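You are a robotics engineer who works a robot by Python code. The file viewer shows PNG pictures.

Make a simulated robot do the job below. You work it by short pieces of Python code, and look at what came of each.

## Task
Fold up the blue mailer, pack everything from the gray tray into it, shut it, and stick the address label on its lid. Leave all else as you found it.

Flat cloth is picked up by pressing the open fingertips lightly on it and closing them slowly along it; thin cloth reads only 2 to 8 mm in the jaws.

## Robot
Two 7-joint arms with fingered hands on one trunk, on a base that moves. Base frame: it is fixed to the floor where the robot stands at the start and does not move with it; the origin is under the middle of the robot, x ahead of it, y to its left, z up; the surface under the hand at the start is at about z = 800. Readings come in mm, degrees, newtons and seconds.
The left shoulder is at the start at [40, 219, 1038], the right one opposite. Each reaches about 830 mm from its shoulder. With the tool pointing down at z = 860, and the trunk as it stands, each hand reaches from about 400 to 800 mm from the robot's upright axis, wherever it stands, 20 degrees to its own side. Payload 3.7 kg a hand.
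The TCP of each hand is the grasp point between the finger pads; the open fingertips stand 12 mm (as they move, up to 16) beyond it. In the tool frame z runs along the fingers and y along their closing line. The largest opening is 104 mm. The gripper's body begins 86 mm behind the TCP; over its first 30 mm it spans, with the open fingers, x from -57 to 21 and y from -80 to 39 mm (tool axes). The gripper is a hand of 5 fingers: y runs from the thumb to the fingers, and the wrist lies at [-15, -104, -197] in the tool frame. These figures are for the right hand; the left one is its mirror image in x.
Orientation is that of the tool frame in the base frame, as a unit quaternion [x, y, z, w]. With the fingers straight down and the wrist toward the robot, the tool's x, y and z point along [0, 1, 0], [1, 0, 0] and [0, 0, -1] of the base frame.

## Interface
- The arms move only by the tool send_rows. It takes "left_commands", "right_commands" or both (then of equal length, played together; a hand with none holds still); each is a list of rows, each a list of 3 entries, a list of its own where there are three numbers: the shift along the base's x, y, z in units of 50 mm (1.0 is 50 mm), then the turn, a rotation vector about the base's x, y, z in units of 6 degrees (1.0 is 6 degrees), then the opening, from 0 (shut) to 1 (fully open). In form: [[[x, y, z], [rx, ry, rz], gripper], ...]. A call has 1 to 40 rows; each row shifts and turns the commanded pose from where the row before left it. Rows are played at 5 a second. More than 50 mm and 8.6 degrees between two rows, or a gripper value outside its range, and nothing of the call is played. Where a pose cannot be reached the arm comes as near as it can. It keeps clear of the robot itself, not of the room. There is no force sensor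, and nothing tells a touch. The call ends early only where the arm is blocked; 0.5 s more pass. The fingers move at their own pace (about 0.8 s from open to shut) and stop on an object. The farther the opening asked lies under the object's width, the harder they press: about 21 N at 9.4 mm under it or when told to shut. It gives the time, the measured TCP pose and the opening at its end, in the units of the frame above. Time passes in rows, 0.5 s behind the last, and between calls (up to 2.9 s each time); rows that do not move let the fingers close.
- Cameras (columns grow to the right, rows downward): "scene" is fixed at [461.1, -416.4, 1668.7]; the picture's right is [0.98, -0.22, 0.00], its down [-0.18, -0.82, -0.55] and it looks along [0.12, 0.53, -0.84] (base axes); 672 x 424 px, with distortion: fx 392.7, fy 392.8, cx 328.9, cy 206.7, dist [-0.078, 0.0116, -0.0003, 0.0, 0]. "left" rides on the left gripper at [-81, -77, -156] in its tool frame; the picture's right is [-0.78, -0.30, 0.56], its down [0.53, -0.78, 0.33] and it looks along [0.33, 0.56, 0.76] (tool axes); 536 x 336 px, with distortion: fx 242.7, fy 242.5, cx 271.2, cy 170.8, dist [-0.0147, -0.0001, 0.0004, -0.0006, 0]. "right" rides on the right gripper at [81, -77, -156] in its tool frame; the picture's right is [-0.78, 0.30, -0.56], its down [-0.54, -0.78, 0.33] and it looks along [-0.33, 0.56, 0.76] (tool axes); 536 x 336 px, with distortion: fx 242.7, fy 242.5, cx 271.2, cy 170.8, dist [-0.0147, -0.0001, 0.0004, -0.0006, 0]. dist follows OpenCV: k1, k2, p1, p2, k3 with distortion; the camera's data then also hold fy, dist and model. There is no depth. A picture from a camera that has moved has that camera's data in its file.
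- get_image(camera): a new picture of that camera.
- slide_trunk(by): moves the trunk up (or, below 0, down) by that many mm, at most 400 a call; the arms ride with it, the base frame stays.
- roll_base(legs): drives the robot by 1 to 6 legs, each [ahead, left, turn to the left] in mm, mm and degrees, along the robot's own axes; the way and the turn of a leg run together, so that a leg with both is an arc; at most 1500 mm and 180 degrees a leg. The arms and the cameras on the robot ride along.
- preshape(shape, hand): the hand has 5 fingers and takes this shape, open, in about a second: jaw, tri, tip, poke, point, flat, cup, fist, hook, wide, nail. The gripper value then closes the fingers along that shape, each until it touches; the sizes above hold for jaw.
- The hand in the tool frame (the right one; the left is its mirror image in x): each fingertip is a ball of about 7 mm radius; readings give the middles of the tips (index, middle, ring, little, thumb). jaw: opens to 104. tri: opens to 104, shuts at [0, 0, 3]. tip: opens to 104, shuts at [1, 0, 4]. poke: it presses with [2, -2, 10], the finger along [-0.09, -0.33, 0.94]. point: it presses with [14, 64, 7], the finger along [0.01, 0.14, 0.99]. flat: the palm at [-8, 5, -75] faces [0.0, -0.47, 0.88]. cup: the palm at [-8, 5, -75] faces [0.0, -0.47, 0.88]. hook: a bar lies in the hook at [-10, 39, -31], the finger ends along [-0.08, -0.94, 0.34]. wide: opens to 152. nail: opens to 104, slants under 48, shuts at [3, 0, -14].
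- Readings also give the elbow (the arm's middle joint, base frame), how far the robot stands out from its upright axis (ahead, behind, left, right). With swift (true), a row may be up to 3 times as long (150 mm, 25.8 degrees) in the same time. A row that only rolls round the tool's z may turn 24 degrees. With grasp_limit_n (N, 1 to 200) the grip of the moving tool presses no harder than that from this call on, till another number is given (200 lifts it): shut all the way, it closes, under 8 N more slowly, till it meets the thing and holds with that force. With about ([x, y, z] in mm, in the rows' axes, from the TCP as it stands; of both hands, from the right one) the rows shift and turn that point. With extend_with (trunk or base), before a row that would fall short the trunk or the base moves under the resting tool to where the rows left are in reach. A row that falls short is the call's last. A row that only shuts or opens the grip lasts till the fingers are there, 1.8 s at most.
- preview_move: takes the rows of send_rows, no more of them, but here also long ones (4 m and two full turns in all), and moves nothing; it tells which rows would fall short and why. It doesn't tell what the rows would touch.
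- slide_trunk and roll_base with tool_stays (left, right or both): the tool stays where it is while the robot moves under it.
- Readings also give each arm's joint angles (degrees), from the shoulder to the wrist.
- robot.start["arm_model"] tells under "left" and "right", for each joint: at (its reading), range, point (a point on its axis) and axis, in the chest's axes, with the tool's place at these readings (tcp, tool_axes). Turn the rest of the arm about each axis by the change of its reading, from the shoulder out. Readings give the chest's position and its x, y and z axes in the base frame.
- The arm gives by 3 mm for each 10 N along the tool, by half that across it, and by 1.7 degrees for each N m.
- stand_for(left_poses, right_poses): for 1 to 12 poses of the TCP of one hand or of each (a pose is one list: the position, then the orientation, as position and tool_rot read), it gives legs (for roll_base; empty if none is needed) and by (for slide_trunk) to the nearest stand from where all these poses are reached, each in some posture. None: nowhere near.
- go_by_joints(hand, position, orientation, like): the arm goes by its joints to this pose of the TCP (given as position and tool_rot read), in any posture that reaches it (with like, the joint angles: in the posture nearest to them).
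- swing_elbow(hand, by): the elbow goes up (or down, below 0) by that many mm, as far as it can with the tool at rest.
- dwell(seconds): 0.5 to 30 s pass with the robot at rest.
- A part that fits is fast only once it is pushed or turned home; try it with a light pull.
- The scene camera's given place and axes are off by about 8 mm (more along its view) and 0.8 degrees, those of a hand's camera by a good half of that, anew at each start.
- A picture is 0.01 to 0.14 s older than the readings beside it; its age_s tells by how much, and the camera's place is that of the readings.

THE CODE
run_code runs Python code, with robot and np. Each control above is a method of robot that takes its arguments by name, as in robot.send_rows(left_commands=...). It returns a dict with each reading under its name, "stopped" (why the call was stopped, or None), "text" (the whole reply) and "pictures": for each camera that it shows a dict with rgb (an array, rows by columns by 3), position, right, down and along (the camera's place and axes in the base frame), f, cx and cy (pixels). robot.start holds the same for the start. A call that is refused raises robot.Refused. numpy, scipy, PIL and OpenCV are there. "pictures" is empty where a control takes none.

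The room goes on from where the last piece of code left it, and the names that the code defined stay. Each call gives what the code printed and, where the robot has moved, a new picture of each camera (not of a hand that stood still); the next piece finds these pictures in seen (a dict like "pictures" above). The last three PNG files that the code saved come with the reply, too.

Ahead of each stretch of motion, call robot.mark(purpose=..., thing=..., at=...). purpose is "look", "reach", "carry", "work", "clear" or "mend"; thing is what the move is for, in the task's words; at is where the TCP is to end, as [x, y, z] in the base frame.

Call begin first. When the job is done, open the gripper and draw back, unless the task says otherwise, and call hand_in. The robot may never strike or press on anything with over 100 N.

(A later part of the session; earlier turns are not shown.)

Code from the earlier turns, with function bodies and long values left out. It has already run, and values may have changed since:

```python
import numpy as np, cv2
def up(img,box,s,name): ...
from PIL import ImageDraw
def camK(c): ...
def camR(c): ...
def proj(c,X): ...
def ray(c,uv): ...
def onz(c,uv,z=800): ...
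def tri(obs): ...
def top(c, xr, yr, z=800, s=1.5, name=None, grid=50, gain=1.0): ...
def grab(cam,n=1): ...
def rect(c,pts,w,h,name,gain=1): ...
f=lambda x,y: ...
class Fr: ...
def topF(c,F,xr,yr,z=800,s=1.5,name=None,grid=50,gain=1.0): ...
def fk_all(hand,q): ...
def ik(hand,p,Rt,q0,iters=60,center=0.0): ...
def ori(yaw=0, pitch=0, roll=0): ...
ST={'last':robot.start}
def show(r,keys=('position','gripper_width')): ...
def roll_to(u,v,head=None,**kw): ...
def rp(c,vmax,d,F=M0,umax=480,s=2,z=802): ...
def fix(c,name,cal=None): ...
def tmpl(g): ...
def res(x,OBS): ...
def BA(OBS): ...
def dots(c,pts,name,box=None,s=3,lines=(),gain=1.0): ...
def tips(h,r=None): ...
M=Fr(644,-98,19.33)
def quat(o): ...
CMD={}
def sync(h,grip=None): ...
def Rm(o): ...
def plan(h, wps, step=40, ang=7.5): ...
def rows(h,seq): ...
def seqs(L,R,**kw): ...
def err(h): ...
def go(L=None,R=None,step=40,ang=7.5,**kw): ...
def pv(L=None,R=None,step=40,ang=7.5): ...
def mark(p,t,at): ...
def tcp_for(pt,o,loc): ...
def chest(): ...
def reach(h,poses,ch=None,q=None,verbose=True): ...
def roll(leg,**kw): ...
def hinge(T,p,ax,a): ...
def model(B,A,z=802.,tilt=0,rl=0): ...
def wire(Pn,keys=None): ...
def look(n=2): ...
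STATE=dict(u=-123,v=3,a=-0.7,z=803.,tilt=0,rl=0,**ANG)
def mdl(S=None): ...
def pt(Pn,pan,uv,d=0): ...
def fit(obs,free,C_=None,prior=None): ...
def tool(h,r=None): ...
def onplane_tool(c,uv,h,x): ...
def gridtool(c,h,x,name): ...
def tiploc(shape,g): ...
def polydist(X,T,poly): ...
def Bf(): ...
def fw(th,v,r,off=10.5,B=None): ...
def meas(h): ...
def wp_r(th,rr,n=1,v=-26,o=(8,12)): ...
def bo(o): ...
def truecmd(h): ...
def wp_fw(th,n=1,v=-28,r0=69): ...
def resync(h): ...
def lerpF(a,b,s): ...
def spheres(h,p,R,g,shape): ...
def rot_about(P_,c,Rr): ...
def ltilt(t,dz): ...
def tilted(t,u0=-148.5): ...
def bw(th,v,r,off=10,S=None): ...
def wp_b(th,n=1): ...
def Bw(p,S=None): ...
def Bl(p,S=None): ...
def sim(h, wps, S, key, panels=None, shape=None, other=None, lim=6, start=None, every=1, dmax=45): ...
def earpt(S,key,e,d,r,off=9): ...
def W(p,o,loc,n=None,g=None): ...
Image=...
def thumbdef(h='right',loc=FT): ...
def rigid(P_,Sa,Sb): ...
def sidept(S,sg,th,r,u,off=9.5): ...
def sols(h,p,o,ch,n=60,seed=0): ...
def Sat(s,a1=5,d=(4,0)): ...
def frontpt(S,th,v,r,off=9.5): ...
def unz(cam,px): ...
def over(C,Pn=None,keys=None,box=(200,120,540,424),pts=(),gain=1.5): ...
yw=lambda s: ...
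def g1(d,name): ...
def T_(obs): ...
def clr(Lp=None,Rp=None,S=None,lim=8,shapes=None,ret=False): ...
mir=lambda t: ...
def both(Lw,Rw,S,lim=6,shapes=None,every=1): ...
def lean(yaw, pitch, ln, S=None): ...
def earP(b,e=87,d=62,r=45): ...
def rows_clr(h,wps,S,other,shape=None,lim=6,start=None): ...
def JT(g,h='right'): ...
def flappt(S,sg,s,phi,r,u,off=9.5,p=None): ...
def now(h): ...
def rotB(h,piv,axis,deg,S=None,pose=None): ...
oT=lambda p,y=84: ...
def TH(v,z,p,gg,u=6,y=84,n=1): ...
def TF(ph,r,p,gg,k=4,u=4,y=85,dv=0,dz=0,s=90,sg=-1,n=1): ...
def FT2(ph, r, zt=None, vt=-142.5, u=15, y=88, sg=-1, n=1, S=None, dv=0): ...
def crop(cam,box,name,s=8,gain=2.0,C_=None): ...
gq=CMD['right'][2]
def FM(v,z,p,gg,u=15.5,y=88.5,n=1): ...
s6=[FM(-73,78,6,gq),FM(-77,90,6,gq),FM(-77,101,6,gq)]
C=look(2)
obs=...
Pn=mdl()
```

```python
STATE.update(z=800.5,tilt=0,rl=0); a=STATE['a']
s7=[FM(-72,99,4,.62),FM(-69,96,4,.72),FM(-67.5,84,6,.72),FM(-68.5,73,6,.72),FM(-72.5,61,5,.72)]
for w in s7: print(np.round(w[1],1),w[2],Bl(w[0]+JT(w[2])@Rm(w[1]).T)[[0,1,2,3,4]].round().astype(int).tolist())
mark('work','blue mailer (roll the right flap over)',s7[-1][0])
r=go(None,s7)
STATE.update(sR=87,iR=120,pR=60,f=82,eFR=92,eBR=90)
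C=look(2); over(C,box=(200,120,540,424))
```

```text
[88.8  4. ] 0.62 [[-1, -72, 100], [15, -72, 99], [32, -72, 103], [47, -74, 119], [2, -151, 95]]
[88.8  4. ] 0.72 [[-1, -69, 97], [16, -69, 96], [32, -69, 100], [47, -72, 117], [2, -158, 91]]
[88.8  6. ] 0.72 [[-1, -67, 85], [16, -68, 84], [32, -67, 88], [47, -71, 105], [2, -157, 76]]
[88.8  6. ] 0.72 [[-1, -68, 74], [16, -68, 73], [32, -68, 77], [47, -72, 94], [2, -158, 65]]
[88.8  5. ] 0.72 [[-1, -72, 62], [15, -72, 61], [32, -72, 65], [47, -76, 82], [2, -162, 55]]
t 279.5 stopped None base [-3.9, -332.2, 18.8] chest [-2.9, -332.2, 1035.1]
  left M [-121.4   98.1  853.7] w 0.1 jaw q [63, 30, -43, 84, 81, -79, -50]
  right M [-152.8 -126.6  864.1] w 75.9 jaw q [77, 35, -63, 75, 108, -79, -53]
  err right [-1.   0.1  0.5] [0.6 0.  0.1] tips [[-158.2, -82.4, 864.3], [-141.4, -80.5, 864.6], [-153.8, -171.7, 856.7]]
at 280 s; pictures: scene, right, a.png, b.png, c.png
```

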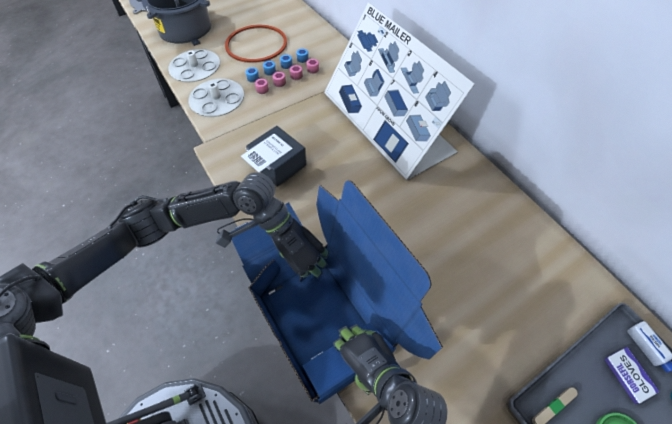

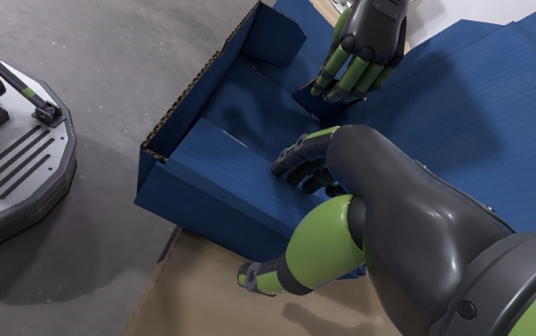

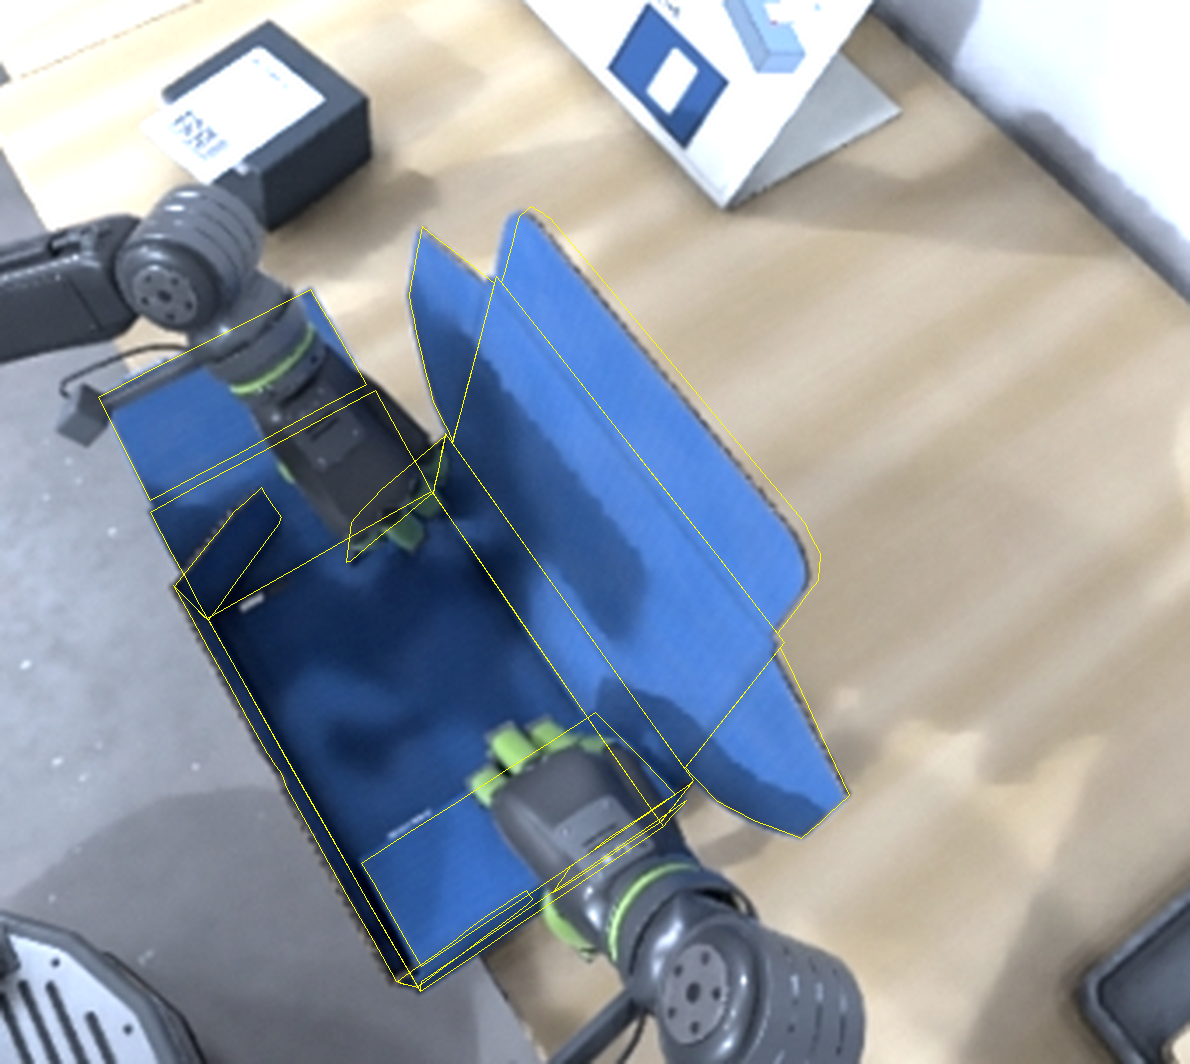

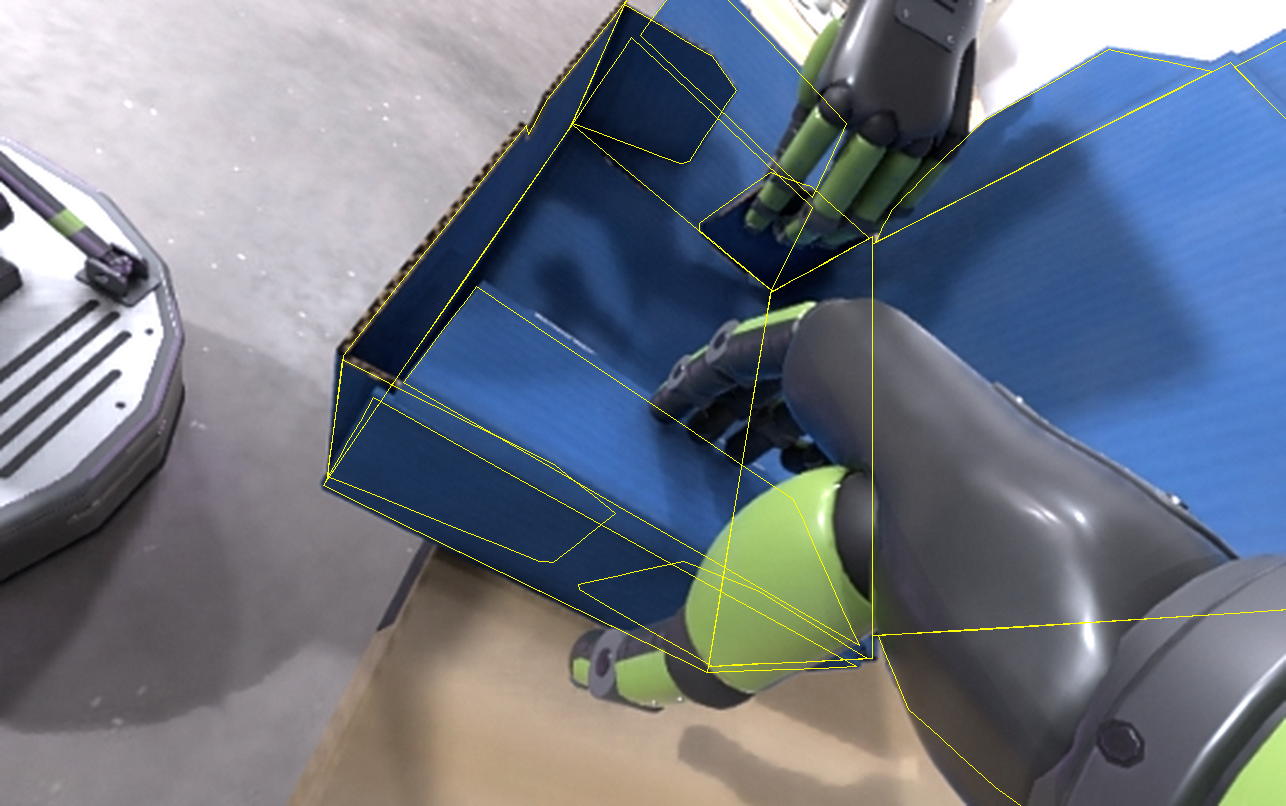

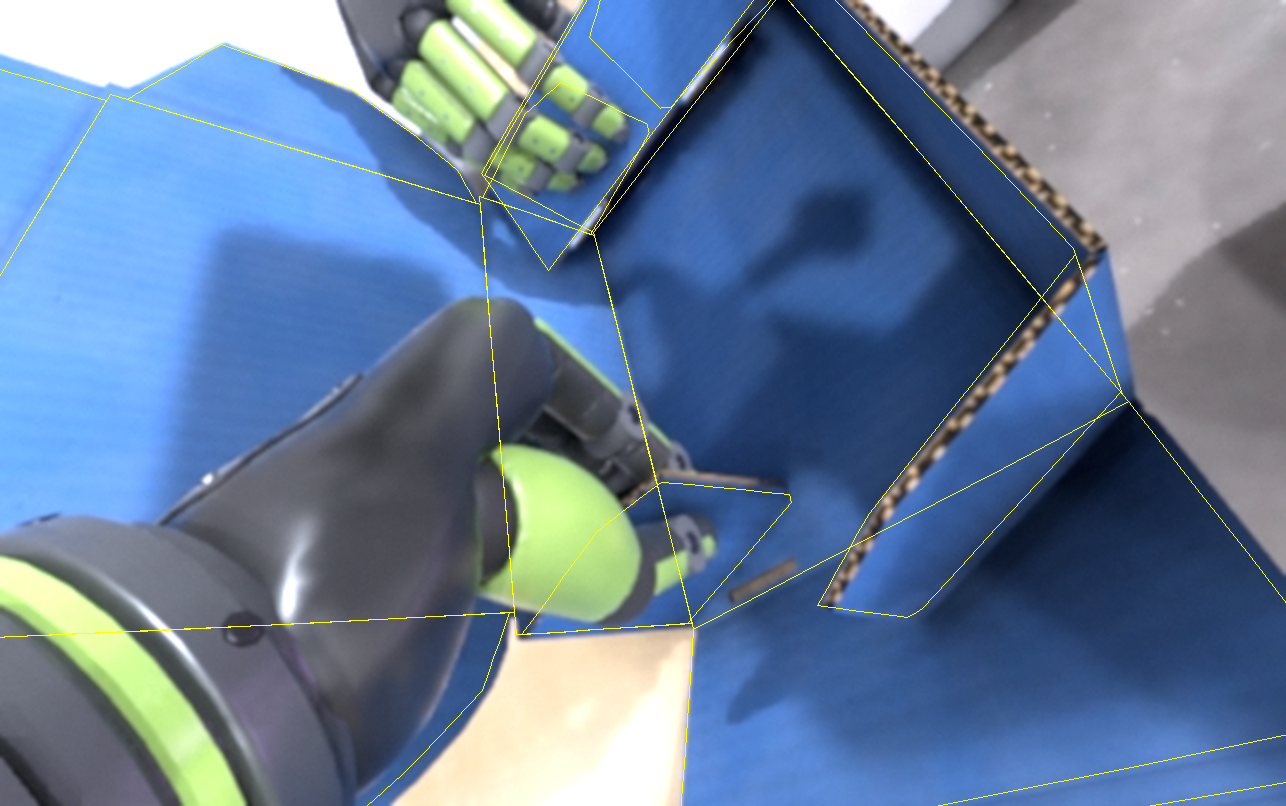

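```python
s8=[FM(-74,57,4,.58),FM(-78.5,47,3,.48),FM(-88,37.5,2,.385),FM(-99,31,2,.28),FM(-99,31,2,.28)]
for w in s8: print(np.round(w[1],1),w[2],Bl(w[0]+JT(w[2])@Rm(w[1]).T)[[0,1,2,3,4]].round().astype(int).tolist())
Lb=rotB('left',[85.5,0,0],[0,1,0],-6); print(Lb[0]-CMD['left'][0])
print([x for x in clr(Lb,(s8[-1][0],Rm(s8[-1][1]),.28),dict(STATE,sR=89,iR=160,pR=80,b=88),lim=16,ret=True)])
mark('work','blue mailer (roll the right flap over)',s8[-1][0])
r=go([Lb+(3,)],s8[:4])
STATE.update(sR=89,iR=160,pR=78,f=84,b=88,eFR=90,eBR=90)
C=look(2); over(C,box=(200,120,540,424))
```

```text
[88.8  4. ] 0.58 [[-1, -74, 58], [16, -74, 57], [32, -74, 61], [47, -76, 77], [3, -149, 53]]
[88.8  3. ] 0.48 [[-1, -78, 47], [16, -78, 47], [32, -78, 51], [47, -80, 66], [3, -143, 45]]
[88.8  2. ] 0.385 [[-1, -88, 38], [15, -88, 38], [32, -88, 42], [47, -88, 56], [3, -143, 37]]
[88.8  2. ] 0.28 [[-1, -99, 31], [16, -99, 31], [32, -99, 35], [47, -99, 49], [3, -143, 31]]
[88.8  2. ] 0.28 [[-1, -99, 31], [16, -99, 31], [32, -99, 35], [47, -99, 49], [3, -143, 31]]
[-5.18297237 -0.02968694 -5.75180573]
['LR 125 middleP/middleP', 'l:eBL indexP16,index6,middle8,ring11,little13,thumbP-1,thumb-8', 'r:eFR thumb10', 'r:eBR thenar15,thumbP10,thumb4', 'r:sR thenar4,thumbP6,thumb0', 'r:iR index-1,middle-2,ring0,little5,thenar13,thumbP16']
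t 280.8 stopped None base [-3.9, -332.1, 18.8] chest [-2.7, -330.4, 1035.3]
  left M [-128.5   98.4  849.4] w 0.1 jaw q [59, 33, -43, 92, 77, -74, -50]
  right M [-150.7 -126.8  840.2] w 56.0 jaw q [76, 35, -66, 74, 106, -78, -54]
  err left [-0.  -0.2  0.3] [-0.1 -0.  -0.3] tips [[-133.0, 95.7, 843.1], [-117.8, 97.4, 852.2], [-130.9, 109.4, 844.9]]
  err right [0.6 3.5 3.5] [ 0.5 -0.3  0. ] tips [[-156.0, -88.7, 837.3], [-138.9, -88.3, 838.0], [-151.3, -158.8, 835.7]]
at 285 s; pictures: scene, right, left, a.png, b.png, c.png
```

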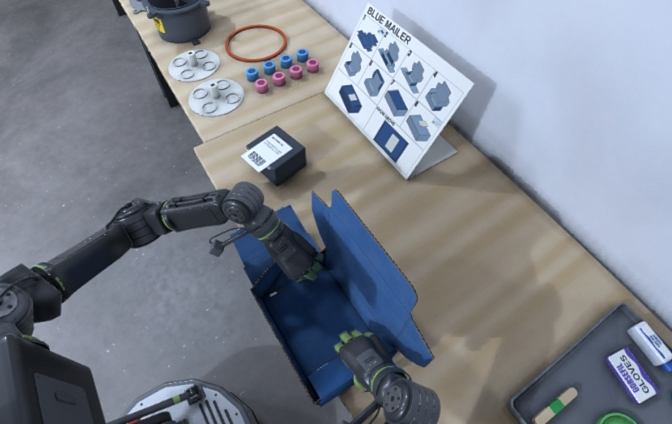

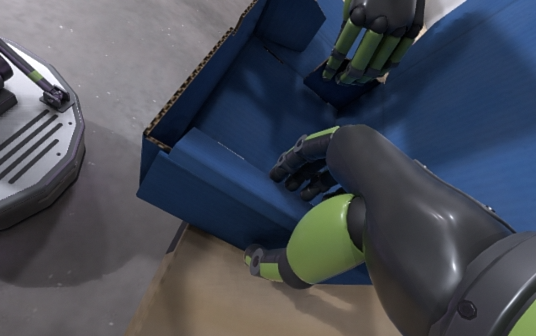

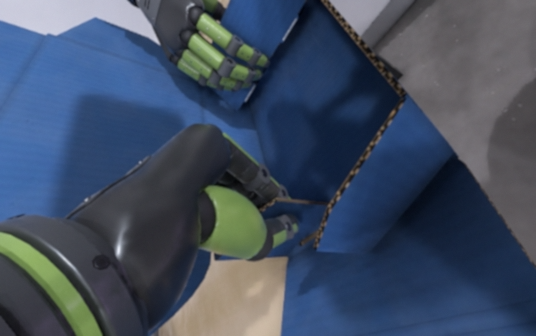

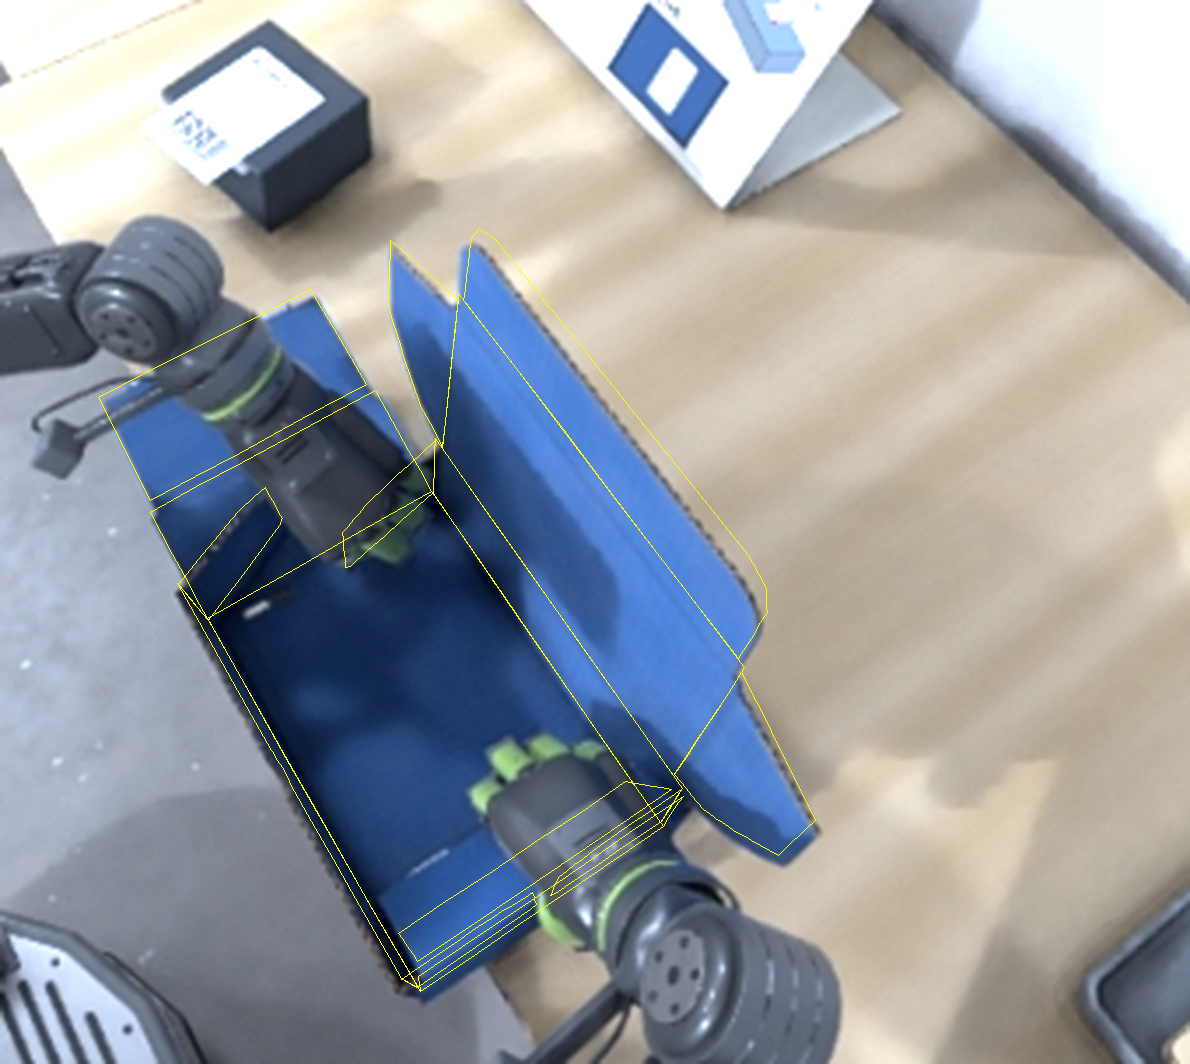

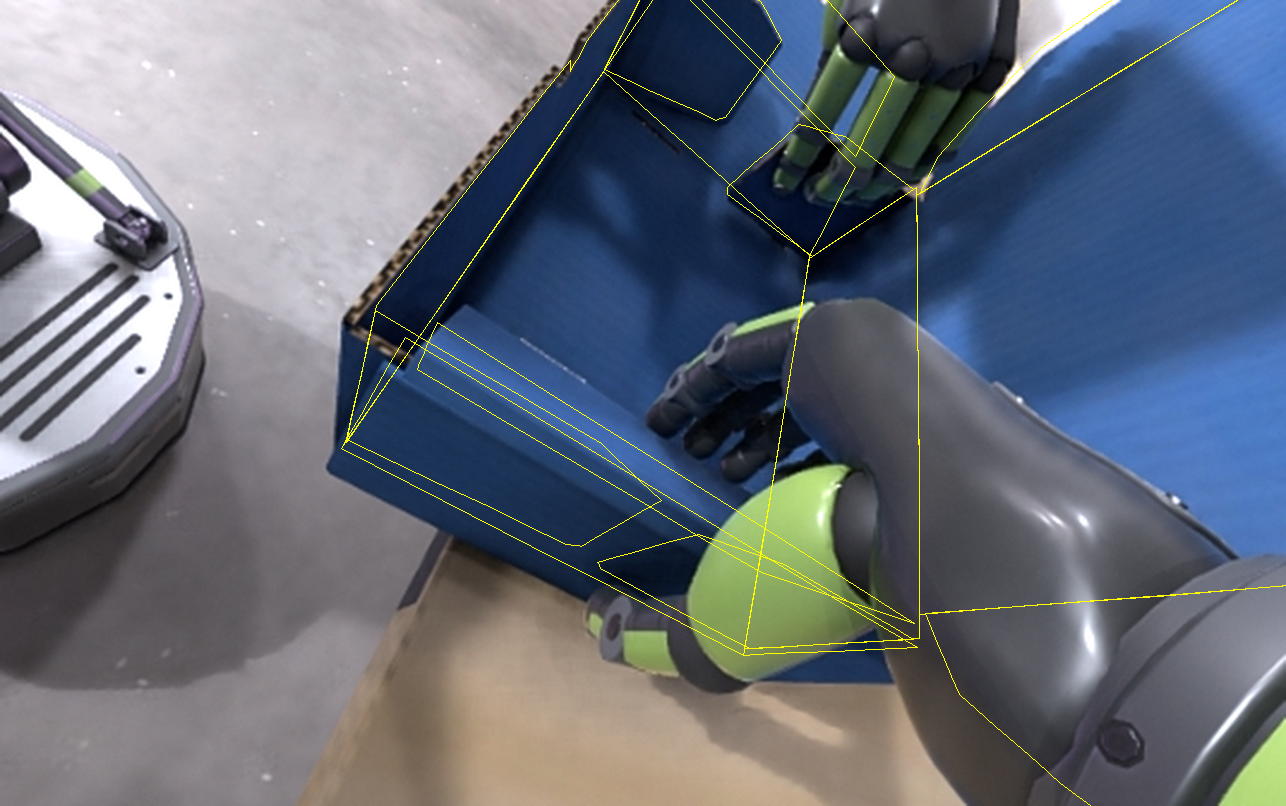

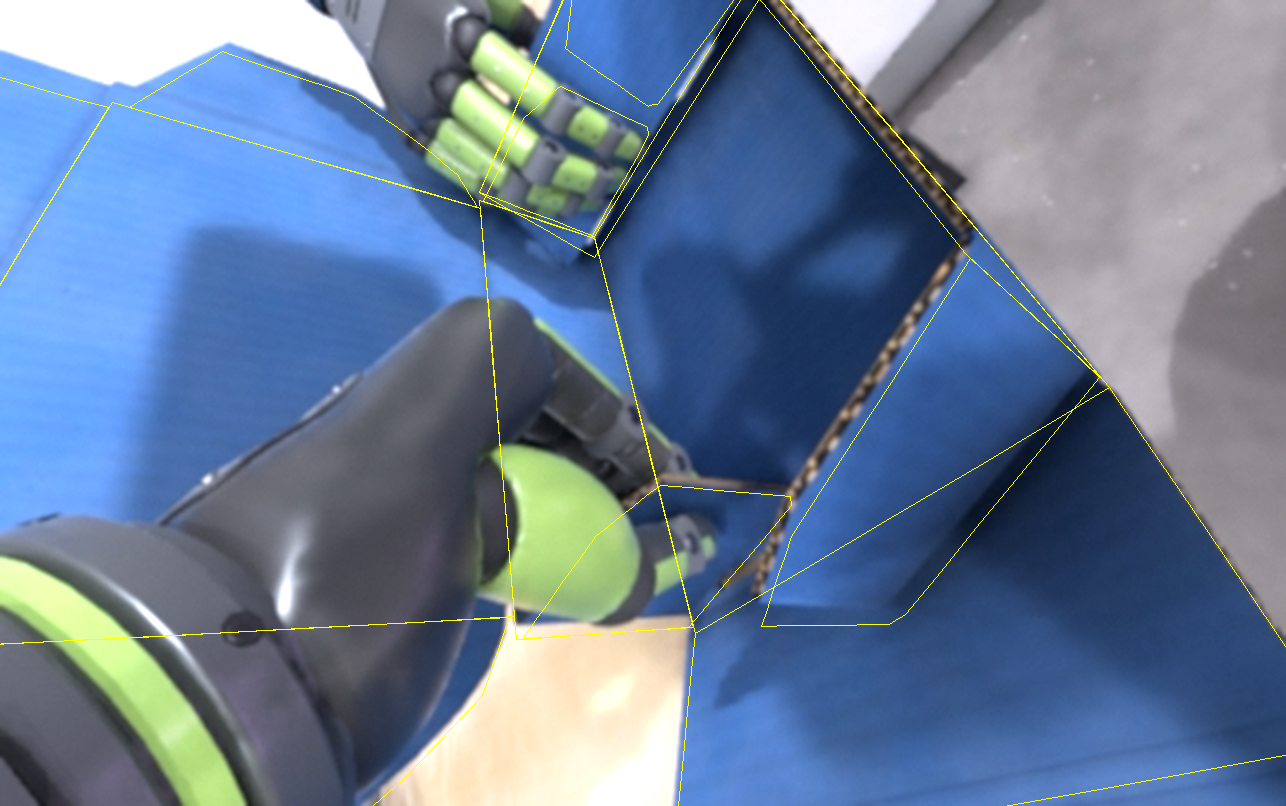

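```python
print(ST['last']['right_fingertips'])
obs=[('right','iR',(-80,-292.7),(468,305)),('right','iR',((-80,-292.7),(80,-292.7)),(630,412)),('right','f',(-163,-129),(342,321)),('right','base',(-85.5,-131.5),(327,467)),('right','f',(-163,-11),(562,64)),
('right','sR',(-85.5,-210),(382,362)),('right','sR',((85.5,-210),(85.5,-131.5)),(850,684)),('right','sR',((-85.5,-131.5),(85.5,-131.5)),(560,583)),('right','eFR',((-161,-129),(-157,-186)),(400,354)),('right','b',(163,129),(922,195)),('right','base',(85.5,131.5),(812,262)),
('left','f',(-163,129),(974,232)),('left','eFL',(-146,210),(757,590)),('left','base',(85.5,131.5),(690,614)),('left','b',(163,129),(515,625)),('left','base',(-85.5,131.5),(1103,376)),
('left','iR',(80,-292.7),(570,265)),('left','iR',((-80,-292.7),(80,-292.7)),(735,10)),('left','dR',(300,-189.6),(229,43)),
('scene','dL',(300,189.6),(392,250)),('scene','dR',(300,-189.6),(821,830)),('scene','dR',(324,-121),(738,682)),('scene','f',(-163,129),(178,594)),('scene','f',(-163,-129),(398,992)),
('scene','iR',(-80,-292.7),(376,895)),('scene','iL',(80,292.7),(314,297))]
fit(obs,['u','v','a','z','tilt','rl','f','b','eFR','eFL','sR','iR','sL'])
over(C,box=(200,120,540,424)); print(Bl(M.l(tips('right'))).round(1).tolist())
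Pn=mdl(); print(Bl(Pn['iR']).round(1)); print(Bl(Pn['base']).round(1)); print(Bl(Pn['eFR']).round(1))
crop('right',(120,100,240,210),'d.png'); crop('left',(150,0,340,130),'e.png',s=6,gain=2.5)
```

```text
[[6.1, 37.8, 4.5], [-11.0, 38.6, 3.9], [-27.9, 37.7, -0.1], [-43.0, 36.2, -11.8], [0.0, -32.2, 3.1]]
{'u': -154.9, 'v': -16.2, 'a': 0.1, 'z': 799.1, 'tilt': 1.0, 'rl': -0.4, 'f': 82.2, 'b': 87.5, 'eFR': 90.6, 'eFL': 67.8, 'sR': 87.7, 'iR': 135.7, 'sL': 22.6} res [3.  0.2 1.4 1.4 4.4 1.1 5.  0.9 0.  2.7 1.5 0.6 0.5 1.8 1.2 4.  1.6 0.6
 3.3 1.1 0.5 2.2 0.3 0.8 0.7 0.4]
[[-1.2, -72.5, 34.8], [16.0, -72.1, 35.5], [32.8, -73.6, 39.6], [47.8, -75.9, 51.3], [3.5, -142.7, 33.2]]
[[ -83.3 -127.8   76.2]
 [  80.6 -127.8   78.9]
 [  79.5  -72.8   26.2]
 [ -80.5  -72.8   23.4]]
[[ -85.5 -131.5   -3.9]
 [ -85.5  131.5   -5.8]
 [  85.5  131.5   -2.9]
 [  85.5 -131.5   -1. ]]
[[ -85.9 -129.    -1.5]
 [ -97.  -128.5   70.7]
 [ -40.1 -127.8   75.5]
 [ -14.7 -127.6   68.3]
 [  -6.4 -128.    14.9]
 [  -9.8 -128.1   10.3]]
at 285 s; pictures: c.png, d.png, e.png
```

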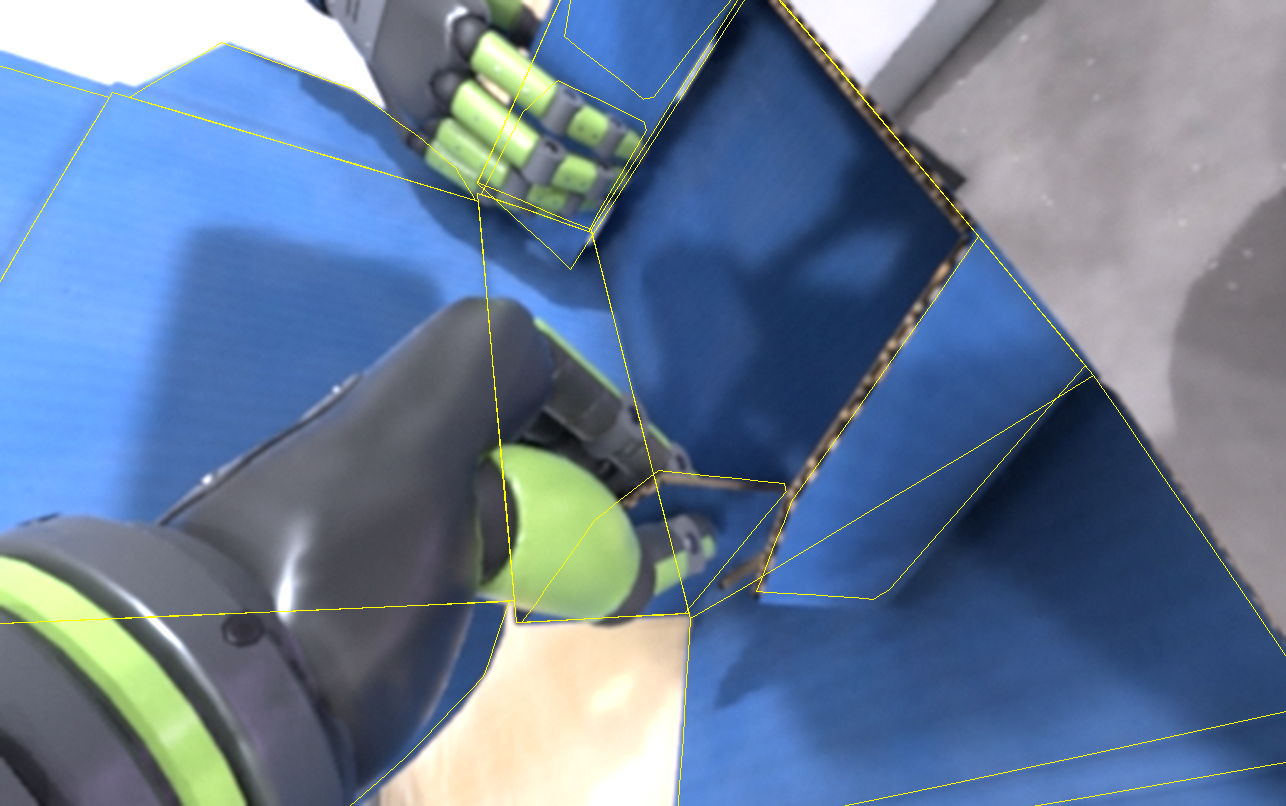

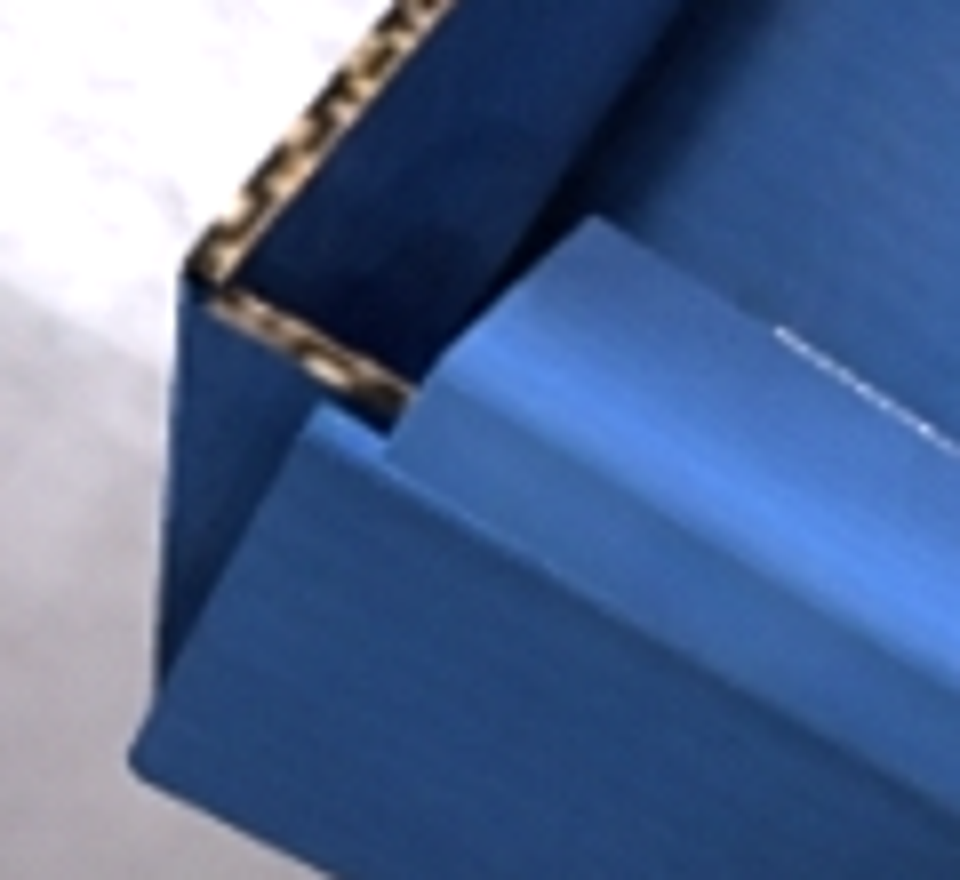

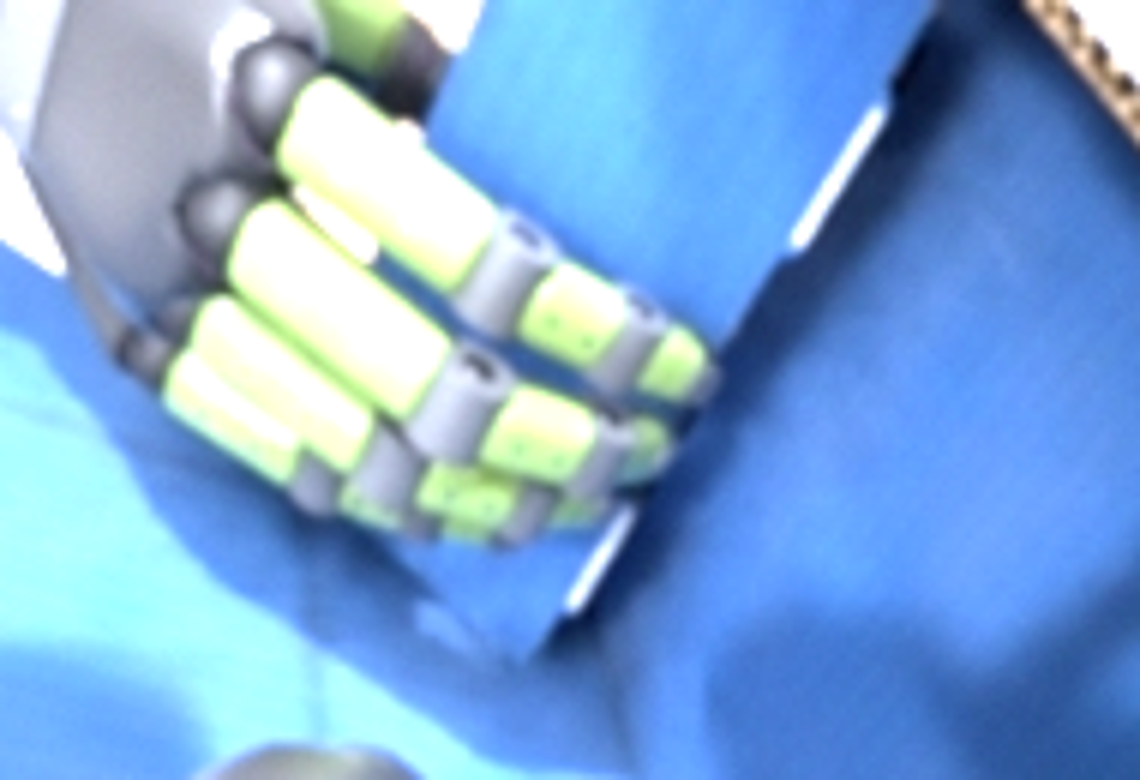

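```python
STATE.update(z=800.5,tilt=0,rl=0); a=STATE['a']
print(Bl(CMD['right'][0]))
p0=Bl(CMD['right'][0]); 
s9=[(Bw([p0[0],p0[1]-4*k,p0[2]]),(a+89,1),0.0,1) for k in (1,2,3)]+[(None,None,0.0,2)]
mark('work','blue mailer (lock the right flap)',s9[2][0])
r=go(None,s9)
STATE.update(sR=90,iR=180,pR=90,f=85)
C=look(2); over(C,box=(200,120,540,424))
```

```text
[   3.5567315  -114.12610357   34.24513016]
t 287.8 stopped None base [-3.9, -332.1, 18.8] chest [-2.4, -330.3, 1035.3]
  left M [-127.7   97.   848.7] w 0.2 jaw q [59, 33, -43, 92, 78, -74, -51]
  right M [-150.8 -137.4  838.4] w 56.8 jaw q [76, 35, -66, 74, 106, -78, -54]
  err right [0.4 4.8 1.7] [ 0.6 -0.2  0. ] tips [[-156.2, -99.3, 835.8], [-138.7, -97.5, 835.7], [-151.3, -169.5, 834.4]]
at 292 s; pictures: scene, right, a.png, b.png, c.png
```

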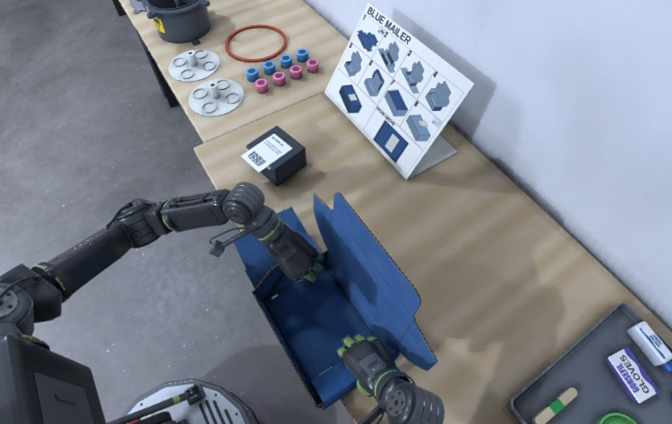

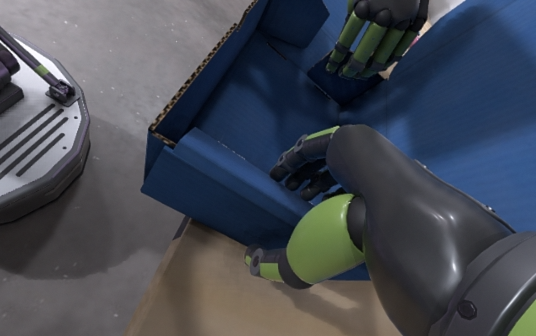

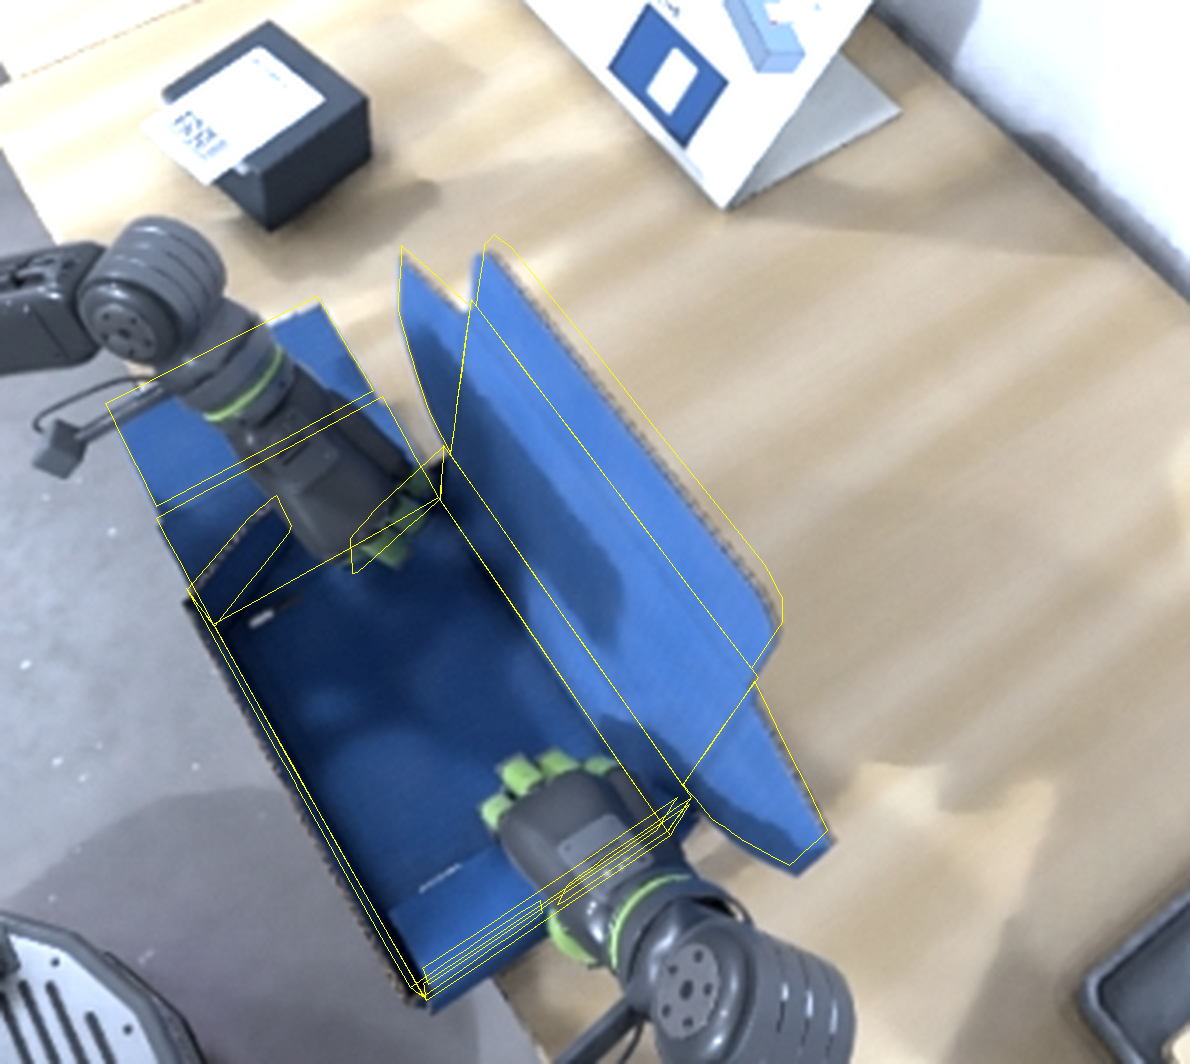

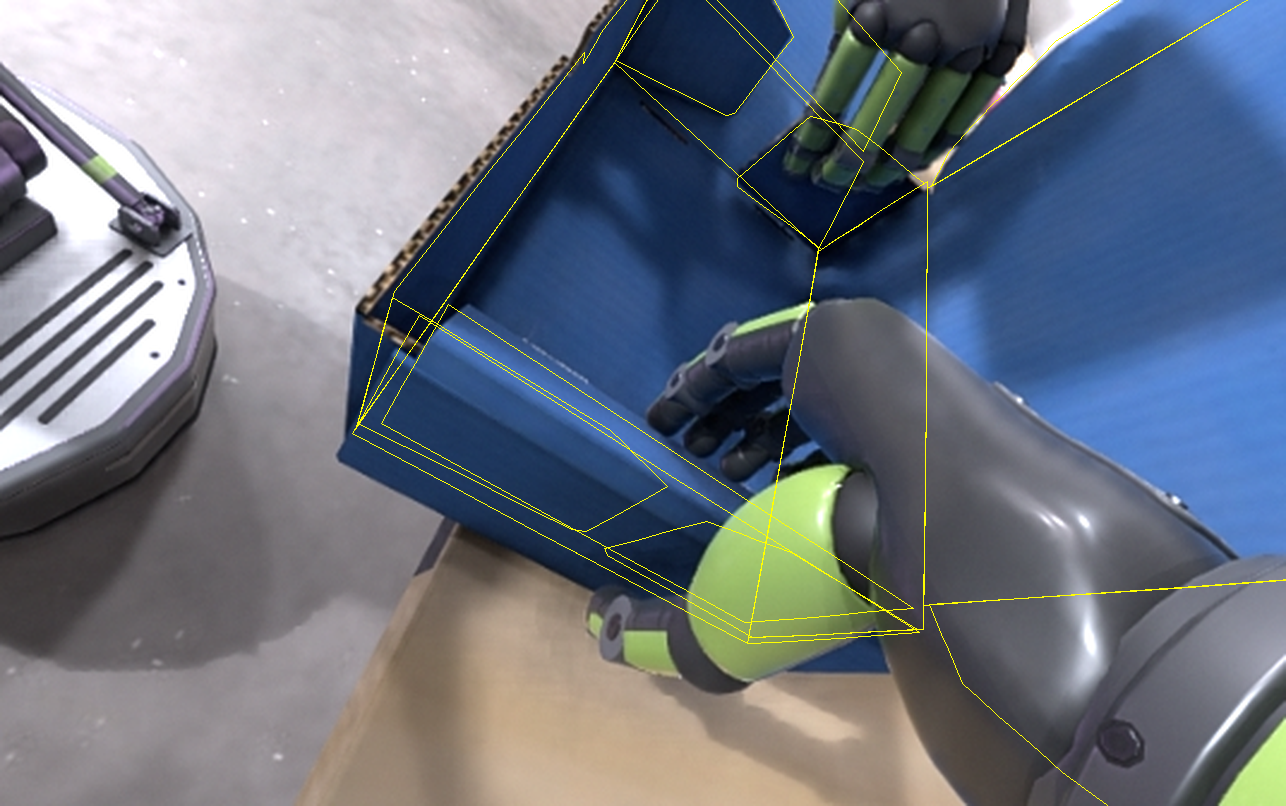

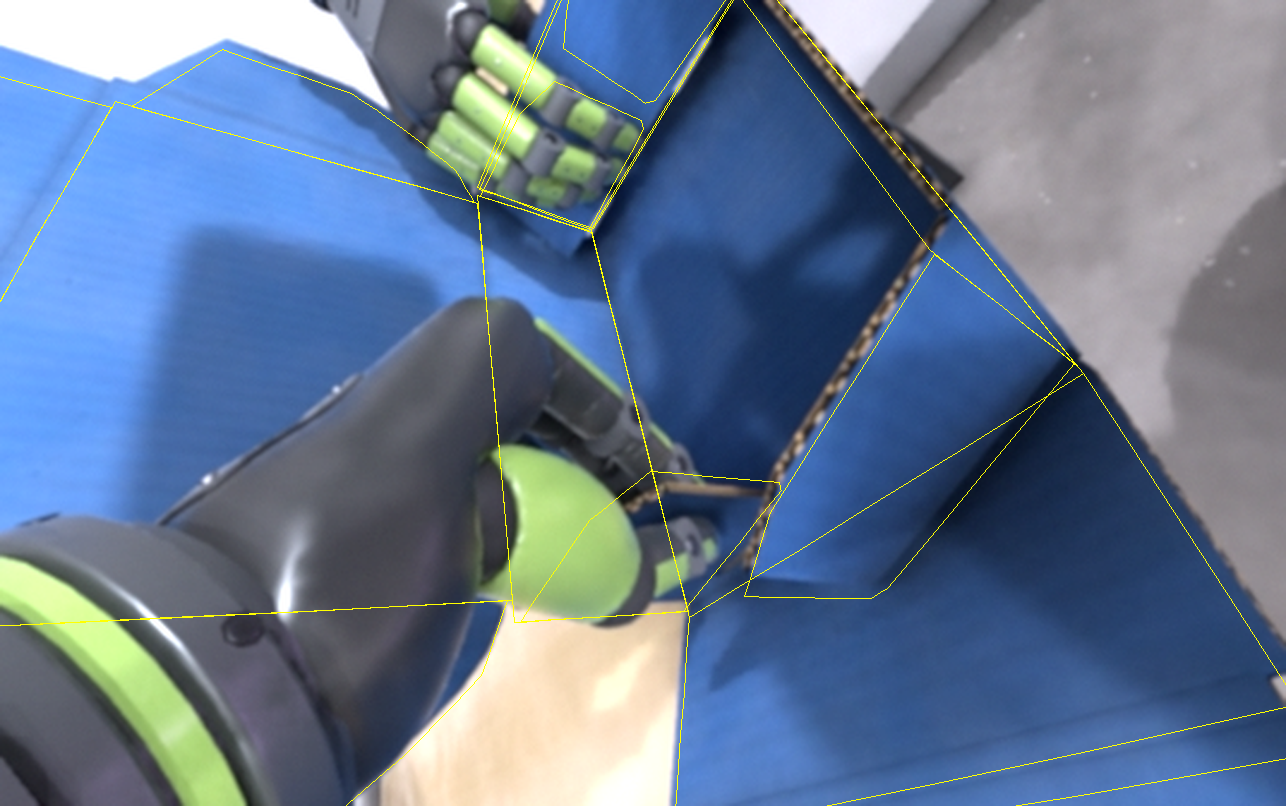

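```python
print(ST['last']['right_fingertips'],err('left'))
STATE.update(sR=87.7,iR=135.7,pR=62,f=82.2,v=-26)
obs=[('right','iR',(-80,-292.7),(468,305)),('right','iR',((-80,-292.7),(80,-292.7)),(630,412)),('right','f',(-163,-129),(355,311)),('right','f',(-163,-11),(570,55)),
('right','b',(163,129),(930,190)),('right','base',(85.5,131.5),(820,255)),
('left','f',(-163,129),(952,207)),('left','eFL',(-146,210),(745,565)),('left','base',(85.5,131.5),(685,600)),('left','b',(163,129),(508,610)),('left','base',(-85.5,131.5),(1078,357)),
('left','iR',(80,-292.7),(570,257)),('left','iR',((-80,-292.7),(80,-292.7)),(728,10)),('left','dR',(300,-189.6),(227,39)),
('scene','dL',(300,189.6),(401,257)),('scene','dR',(300,-189.6),(833,843)),('scene','dR',(324,-121),(749,693)),('scene','f',(-163,129),(183,602)),('scene','f',(-163,-129),(408,1002)),
('scene','iR',(-80,-292.7),(388,912)),('scene','iL',(80,292.7),(322,304))]
fit(obs,['u','v','a','z','tilt','f','b','eFL','sR','iR','sL'])
tp=tips('right'); print(Bl(M.l(tp)).round(1).tolist())
c=C['right']; print('cam',Bl(M.l(c['position'])).round(1))
im=np.clip(c['rgb'].astype(float)*2.2,0,255).astype(np.uint8); s=6; box=(200,170,400,320)
I=Image.fromarray(im).crop(box).resize((200*s,150*s),Image.BICUBIC); d=ImageDraw.Draw(I)
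def px(p): q=proj(c,p); return ((q[0]+.5-box[0])*s,(q[1]+.5-box[1])*s)
for t in tp:
    x,y=px(t); rr=7*242/np.dot(t-c['position'],c['along'])*s; d.ellipse([x-rr,y-rr,x+rr,y+rr],outline=(255,0,0))
Pn=mdl()
for r_ in (0,33,78.5):
    d.line([px(M.w(pt(Pn,'sR',(u_,-131.5-r_),-1.5))) for u_ in (-85,-40,0,40,85)],fill=(255,255,0))
I.save('d.png')
```

```text
[[6.0, 38.0, 3.6], [-11.4, 40.0, 3.8], [-27.9, 37.7, -0.1], [-43.0, 36.2, -11.8], [0.0, -32.2, 3.1]] (array([ 0.8, -1.5, -0.4]), array([-0.1,  0.2, -0.6]))
{'u': -154.0, 'v': -21.8, 'a': 0.4, 'z': 799.3, 'tilt': 1.1, 'f': 81.8, 'b': 87.5, 'eFL': 67.5, 'sR': 87.8, 'iR': 139.6, 'sL': 21.4} res [1.9 0.3 1.5 4.5 3.  1.1 0.8 0.1 2.1 2.6 2.4 1.4 0.1 1.9 0.9 0.6 2.1 0.4
 0.4 0.6 1.2]
[[-2.6, -77.4, 33.3], [14.8, -75.8, 33.2], [31.3, -78.6, 37.1], [46.3, -80.7, 48.8], [1.8, -147.7, 31.9]]
cam [ -81.2 -196.5  189. ]
at 292 s; pictures: d.png
```

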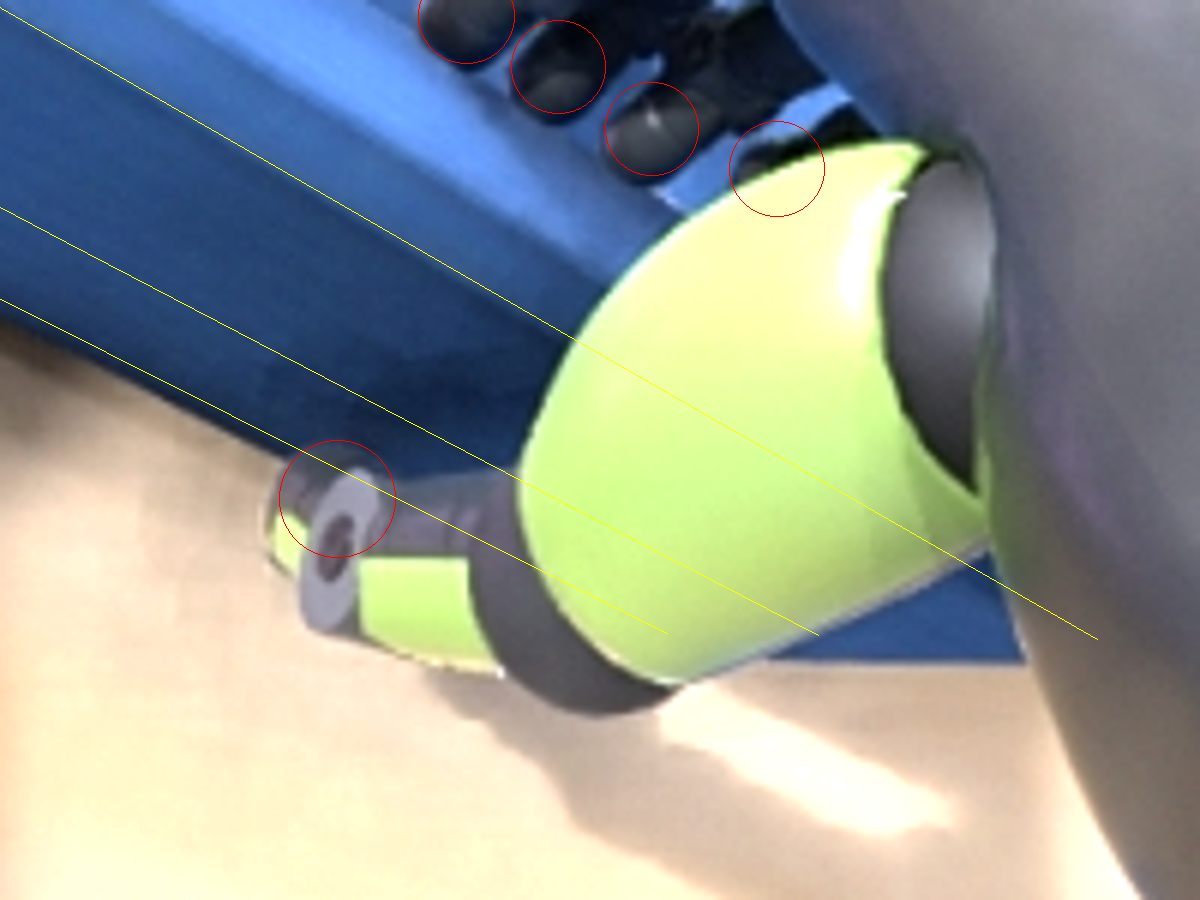

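```python
STATE.update(z=800.5,tilt=0,rl=0)
r=robot.send_rows(right_commands=[[[0,0,0],[0,0,0],0.0]],grasp_limit_n=20); show(r); print(r['right_fingertips'], err('right'))
```

```text
t 294.7 stopped None base [-3.9, -332.1, 18.8] chest [-2.2, -330.4, 1035.3]
  left M [-127.2   97.   848.5] w 0.1 jaw q [59, 33, -43, 92, 77, -75, -50]
  right M [-150.8 -137.7  838.3] w 56.8 jaw q [76, 35, -66, 74, 106, -78, -54]
[[6.0, 38.0, 3.6], [-11.4, 40.0, 3.8], [-27.9, 37.7, -0.1], [-43.0, 36.2, -11.8], [0.0, -32.2, 3.1]] (array([0.4, 4.6, 1.6]), array([ 0.6, -0.2, -0.1]))
at 295 s; pictures: scene
```

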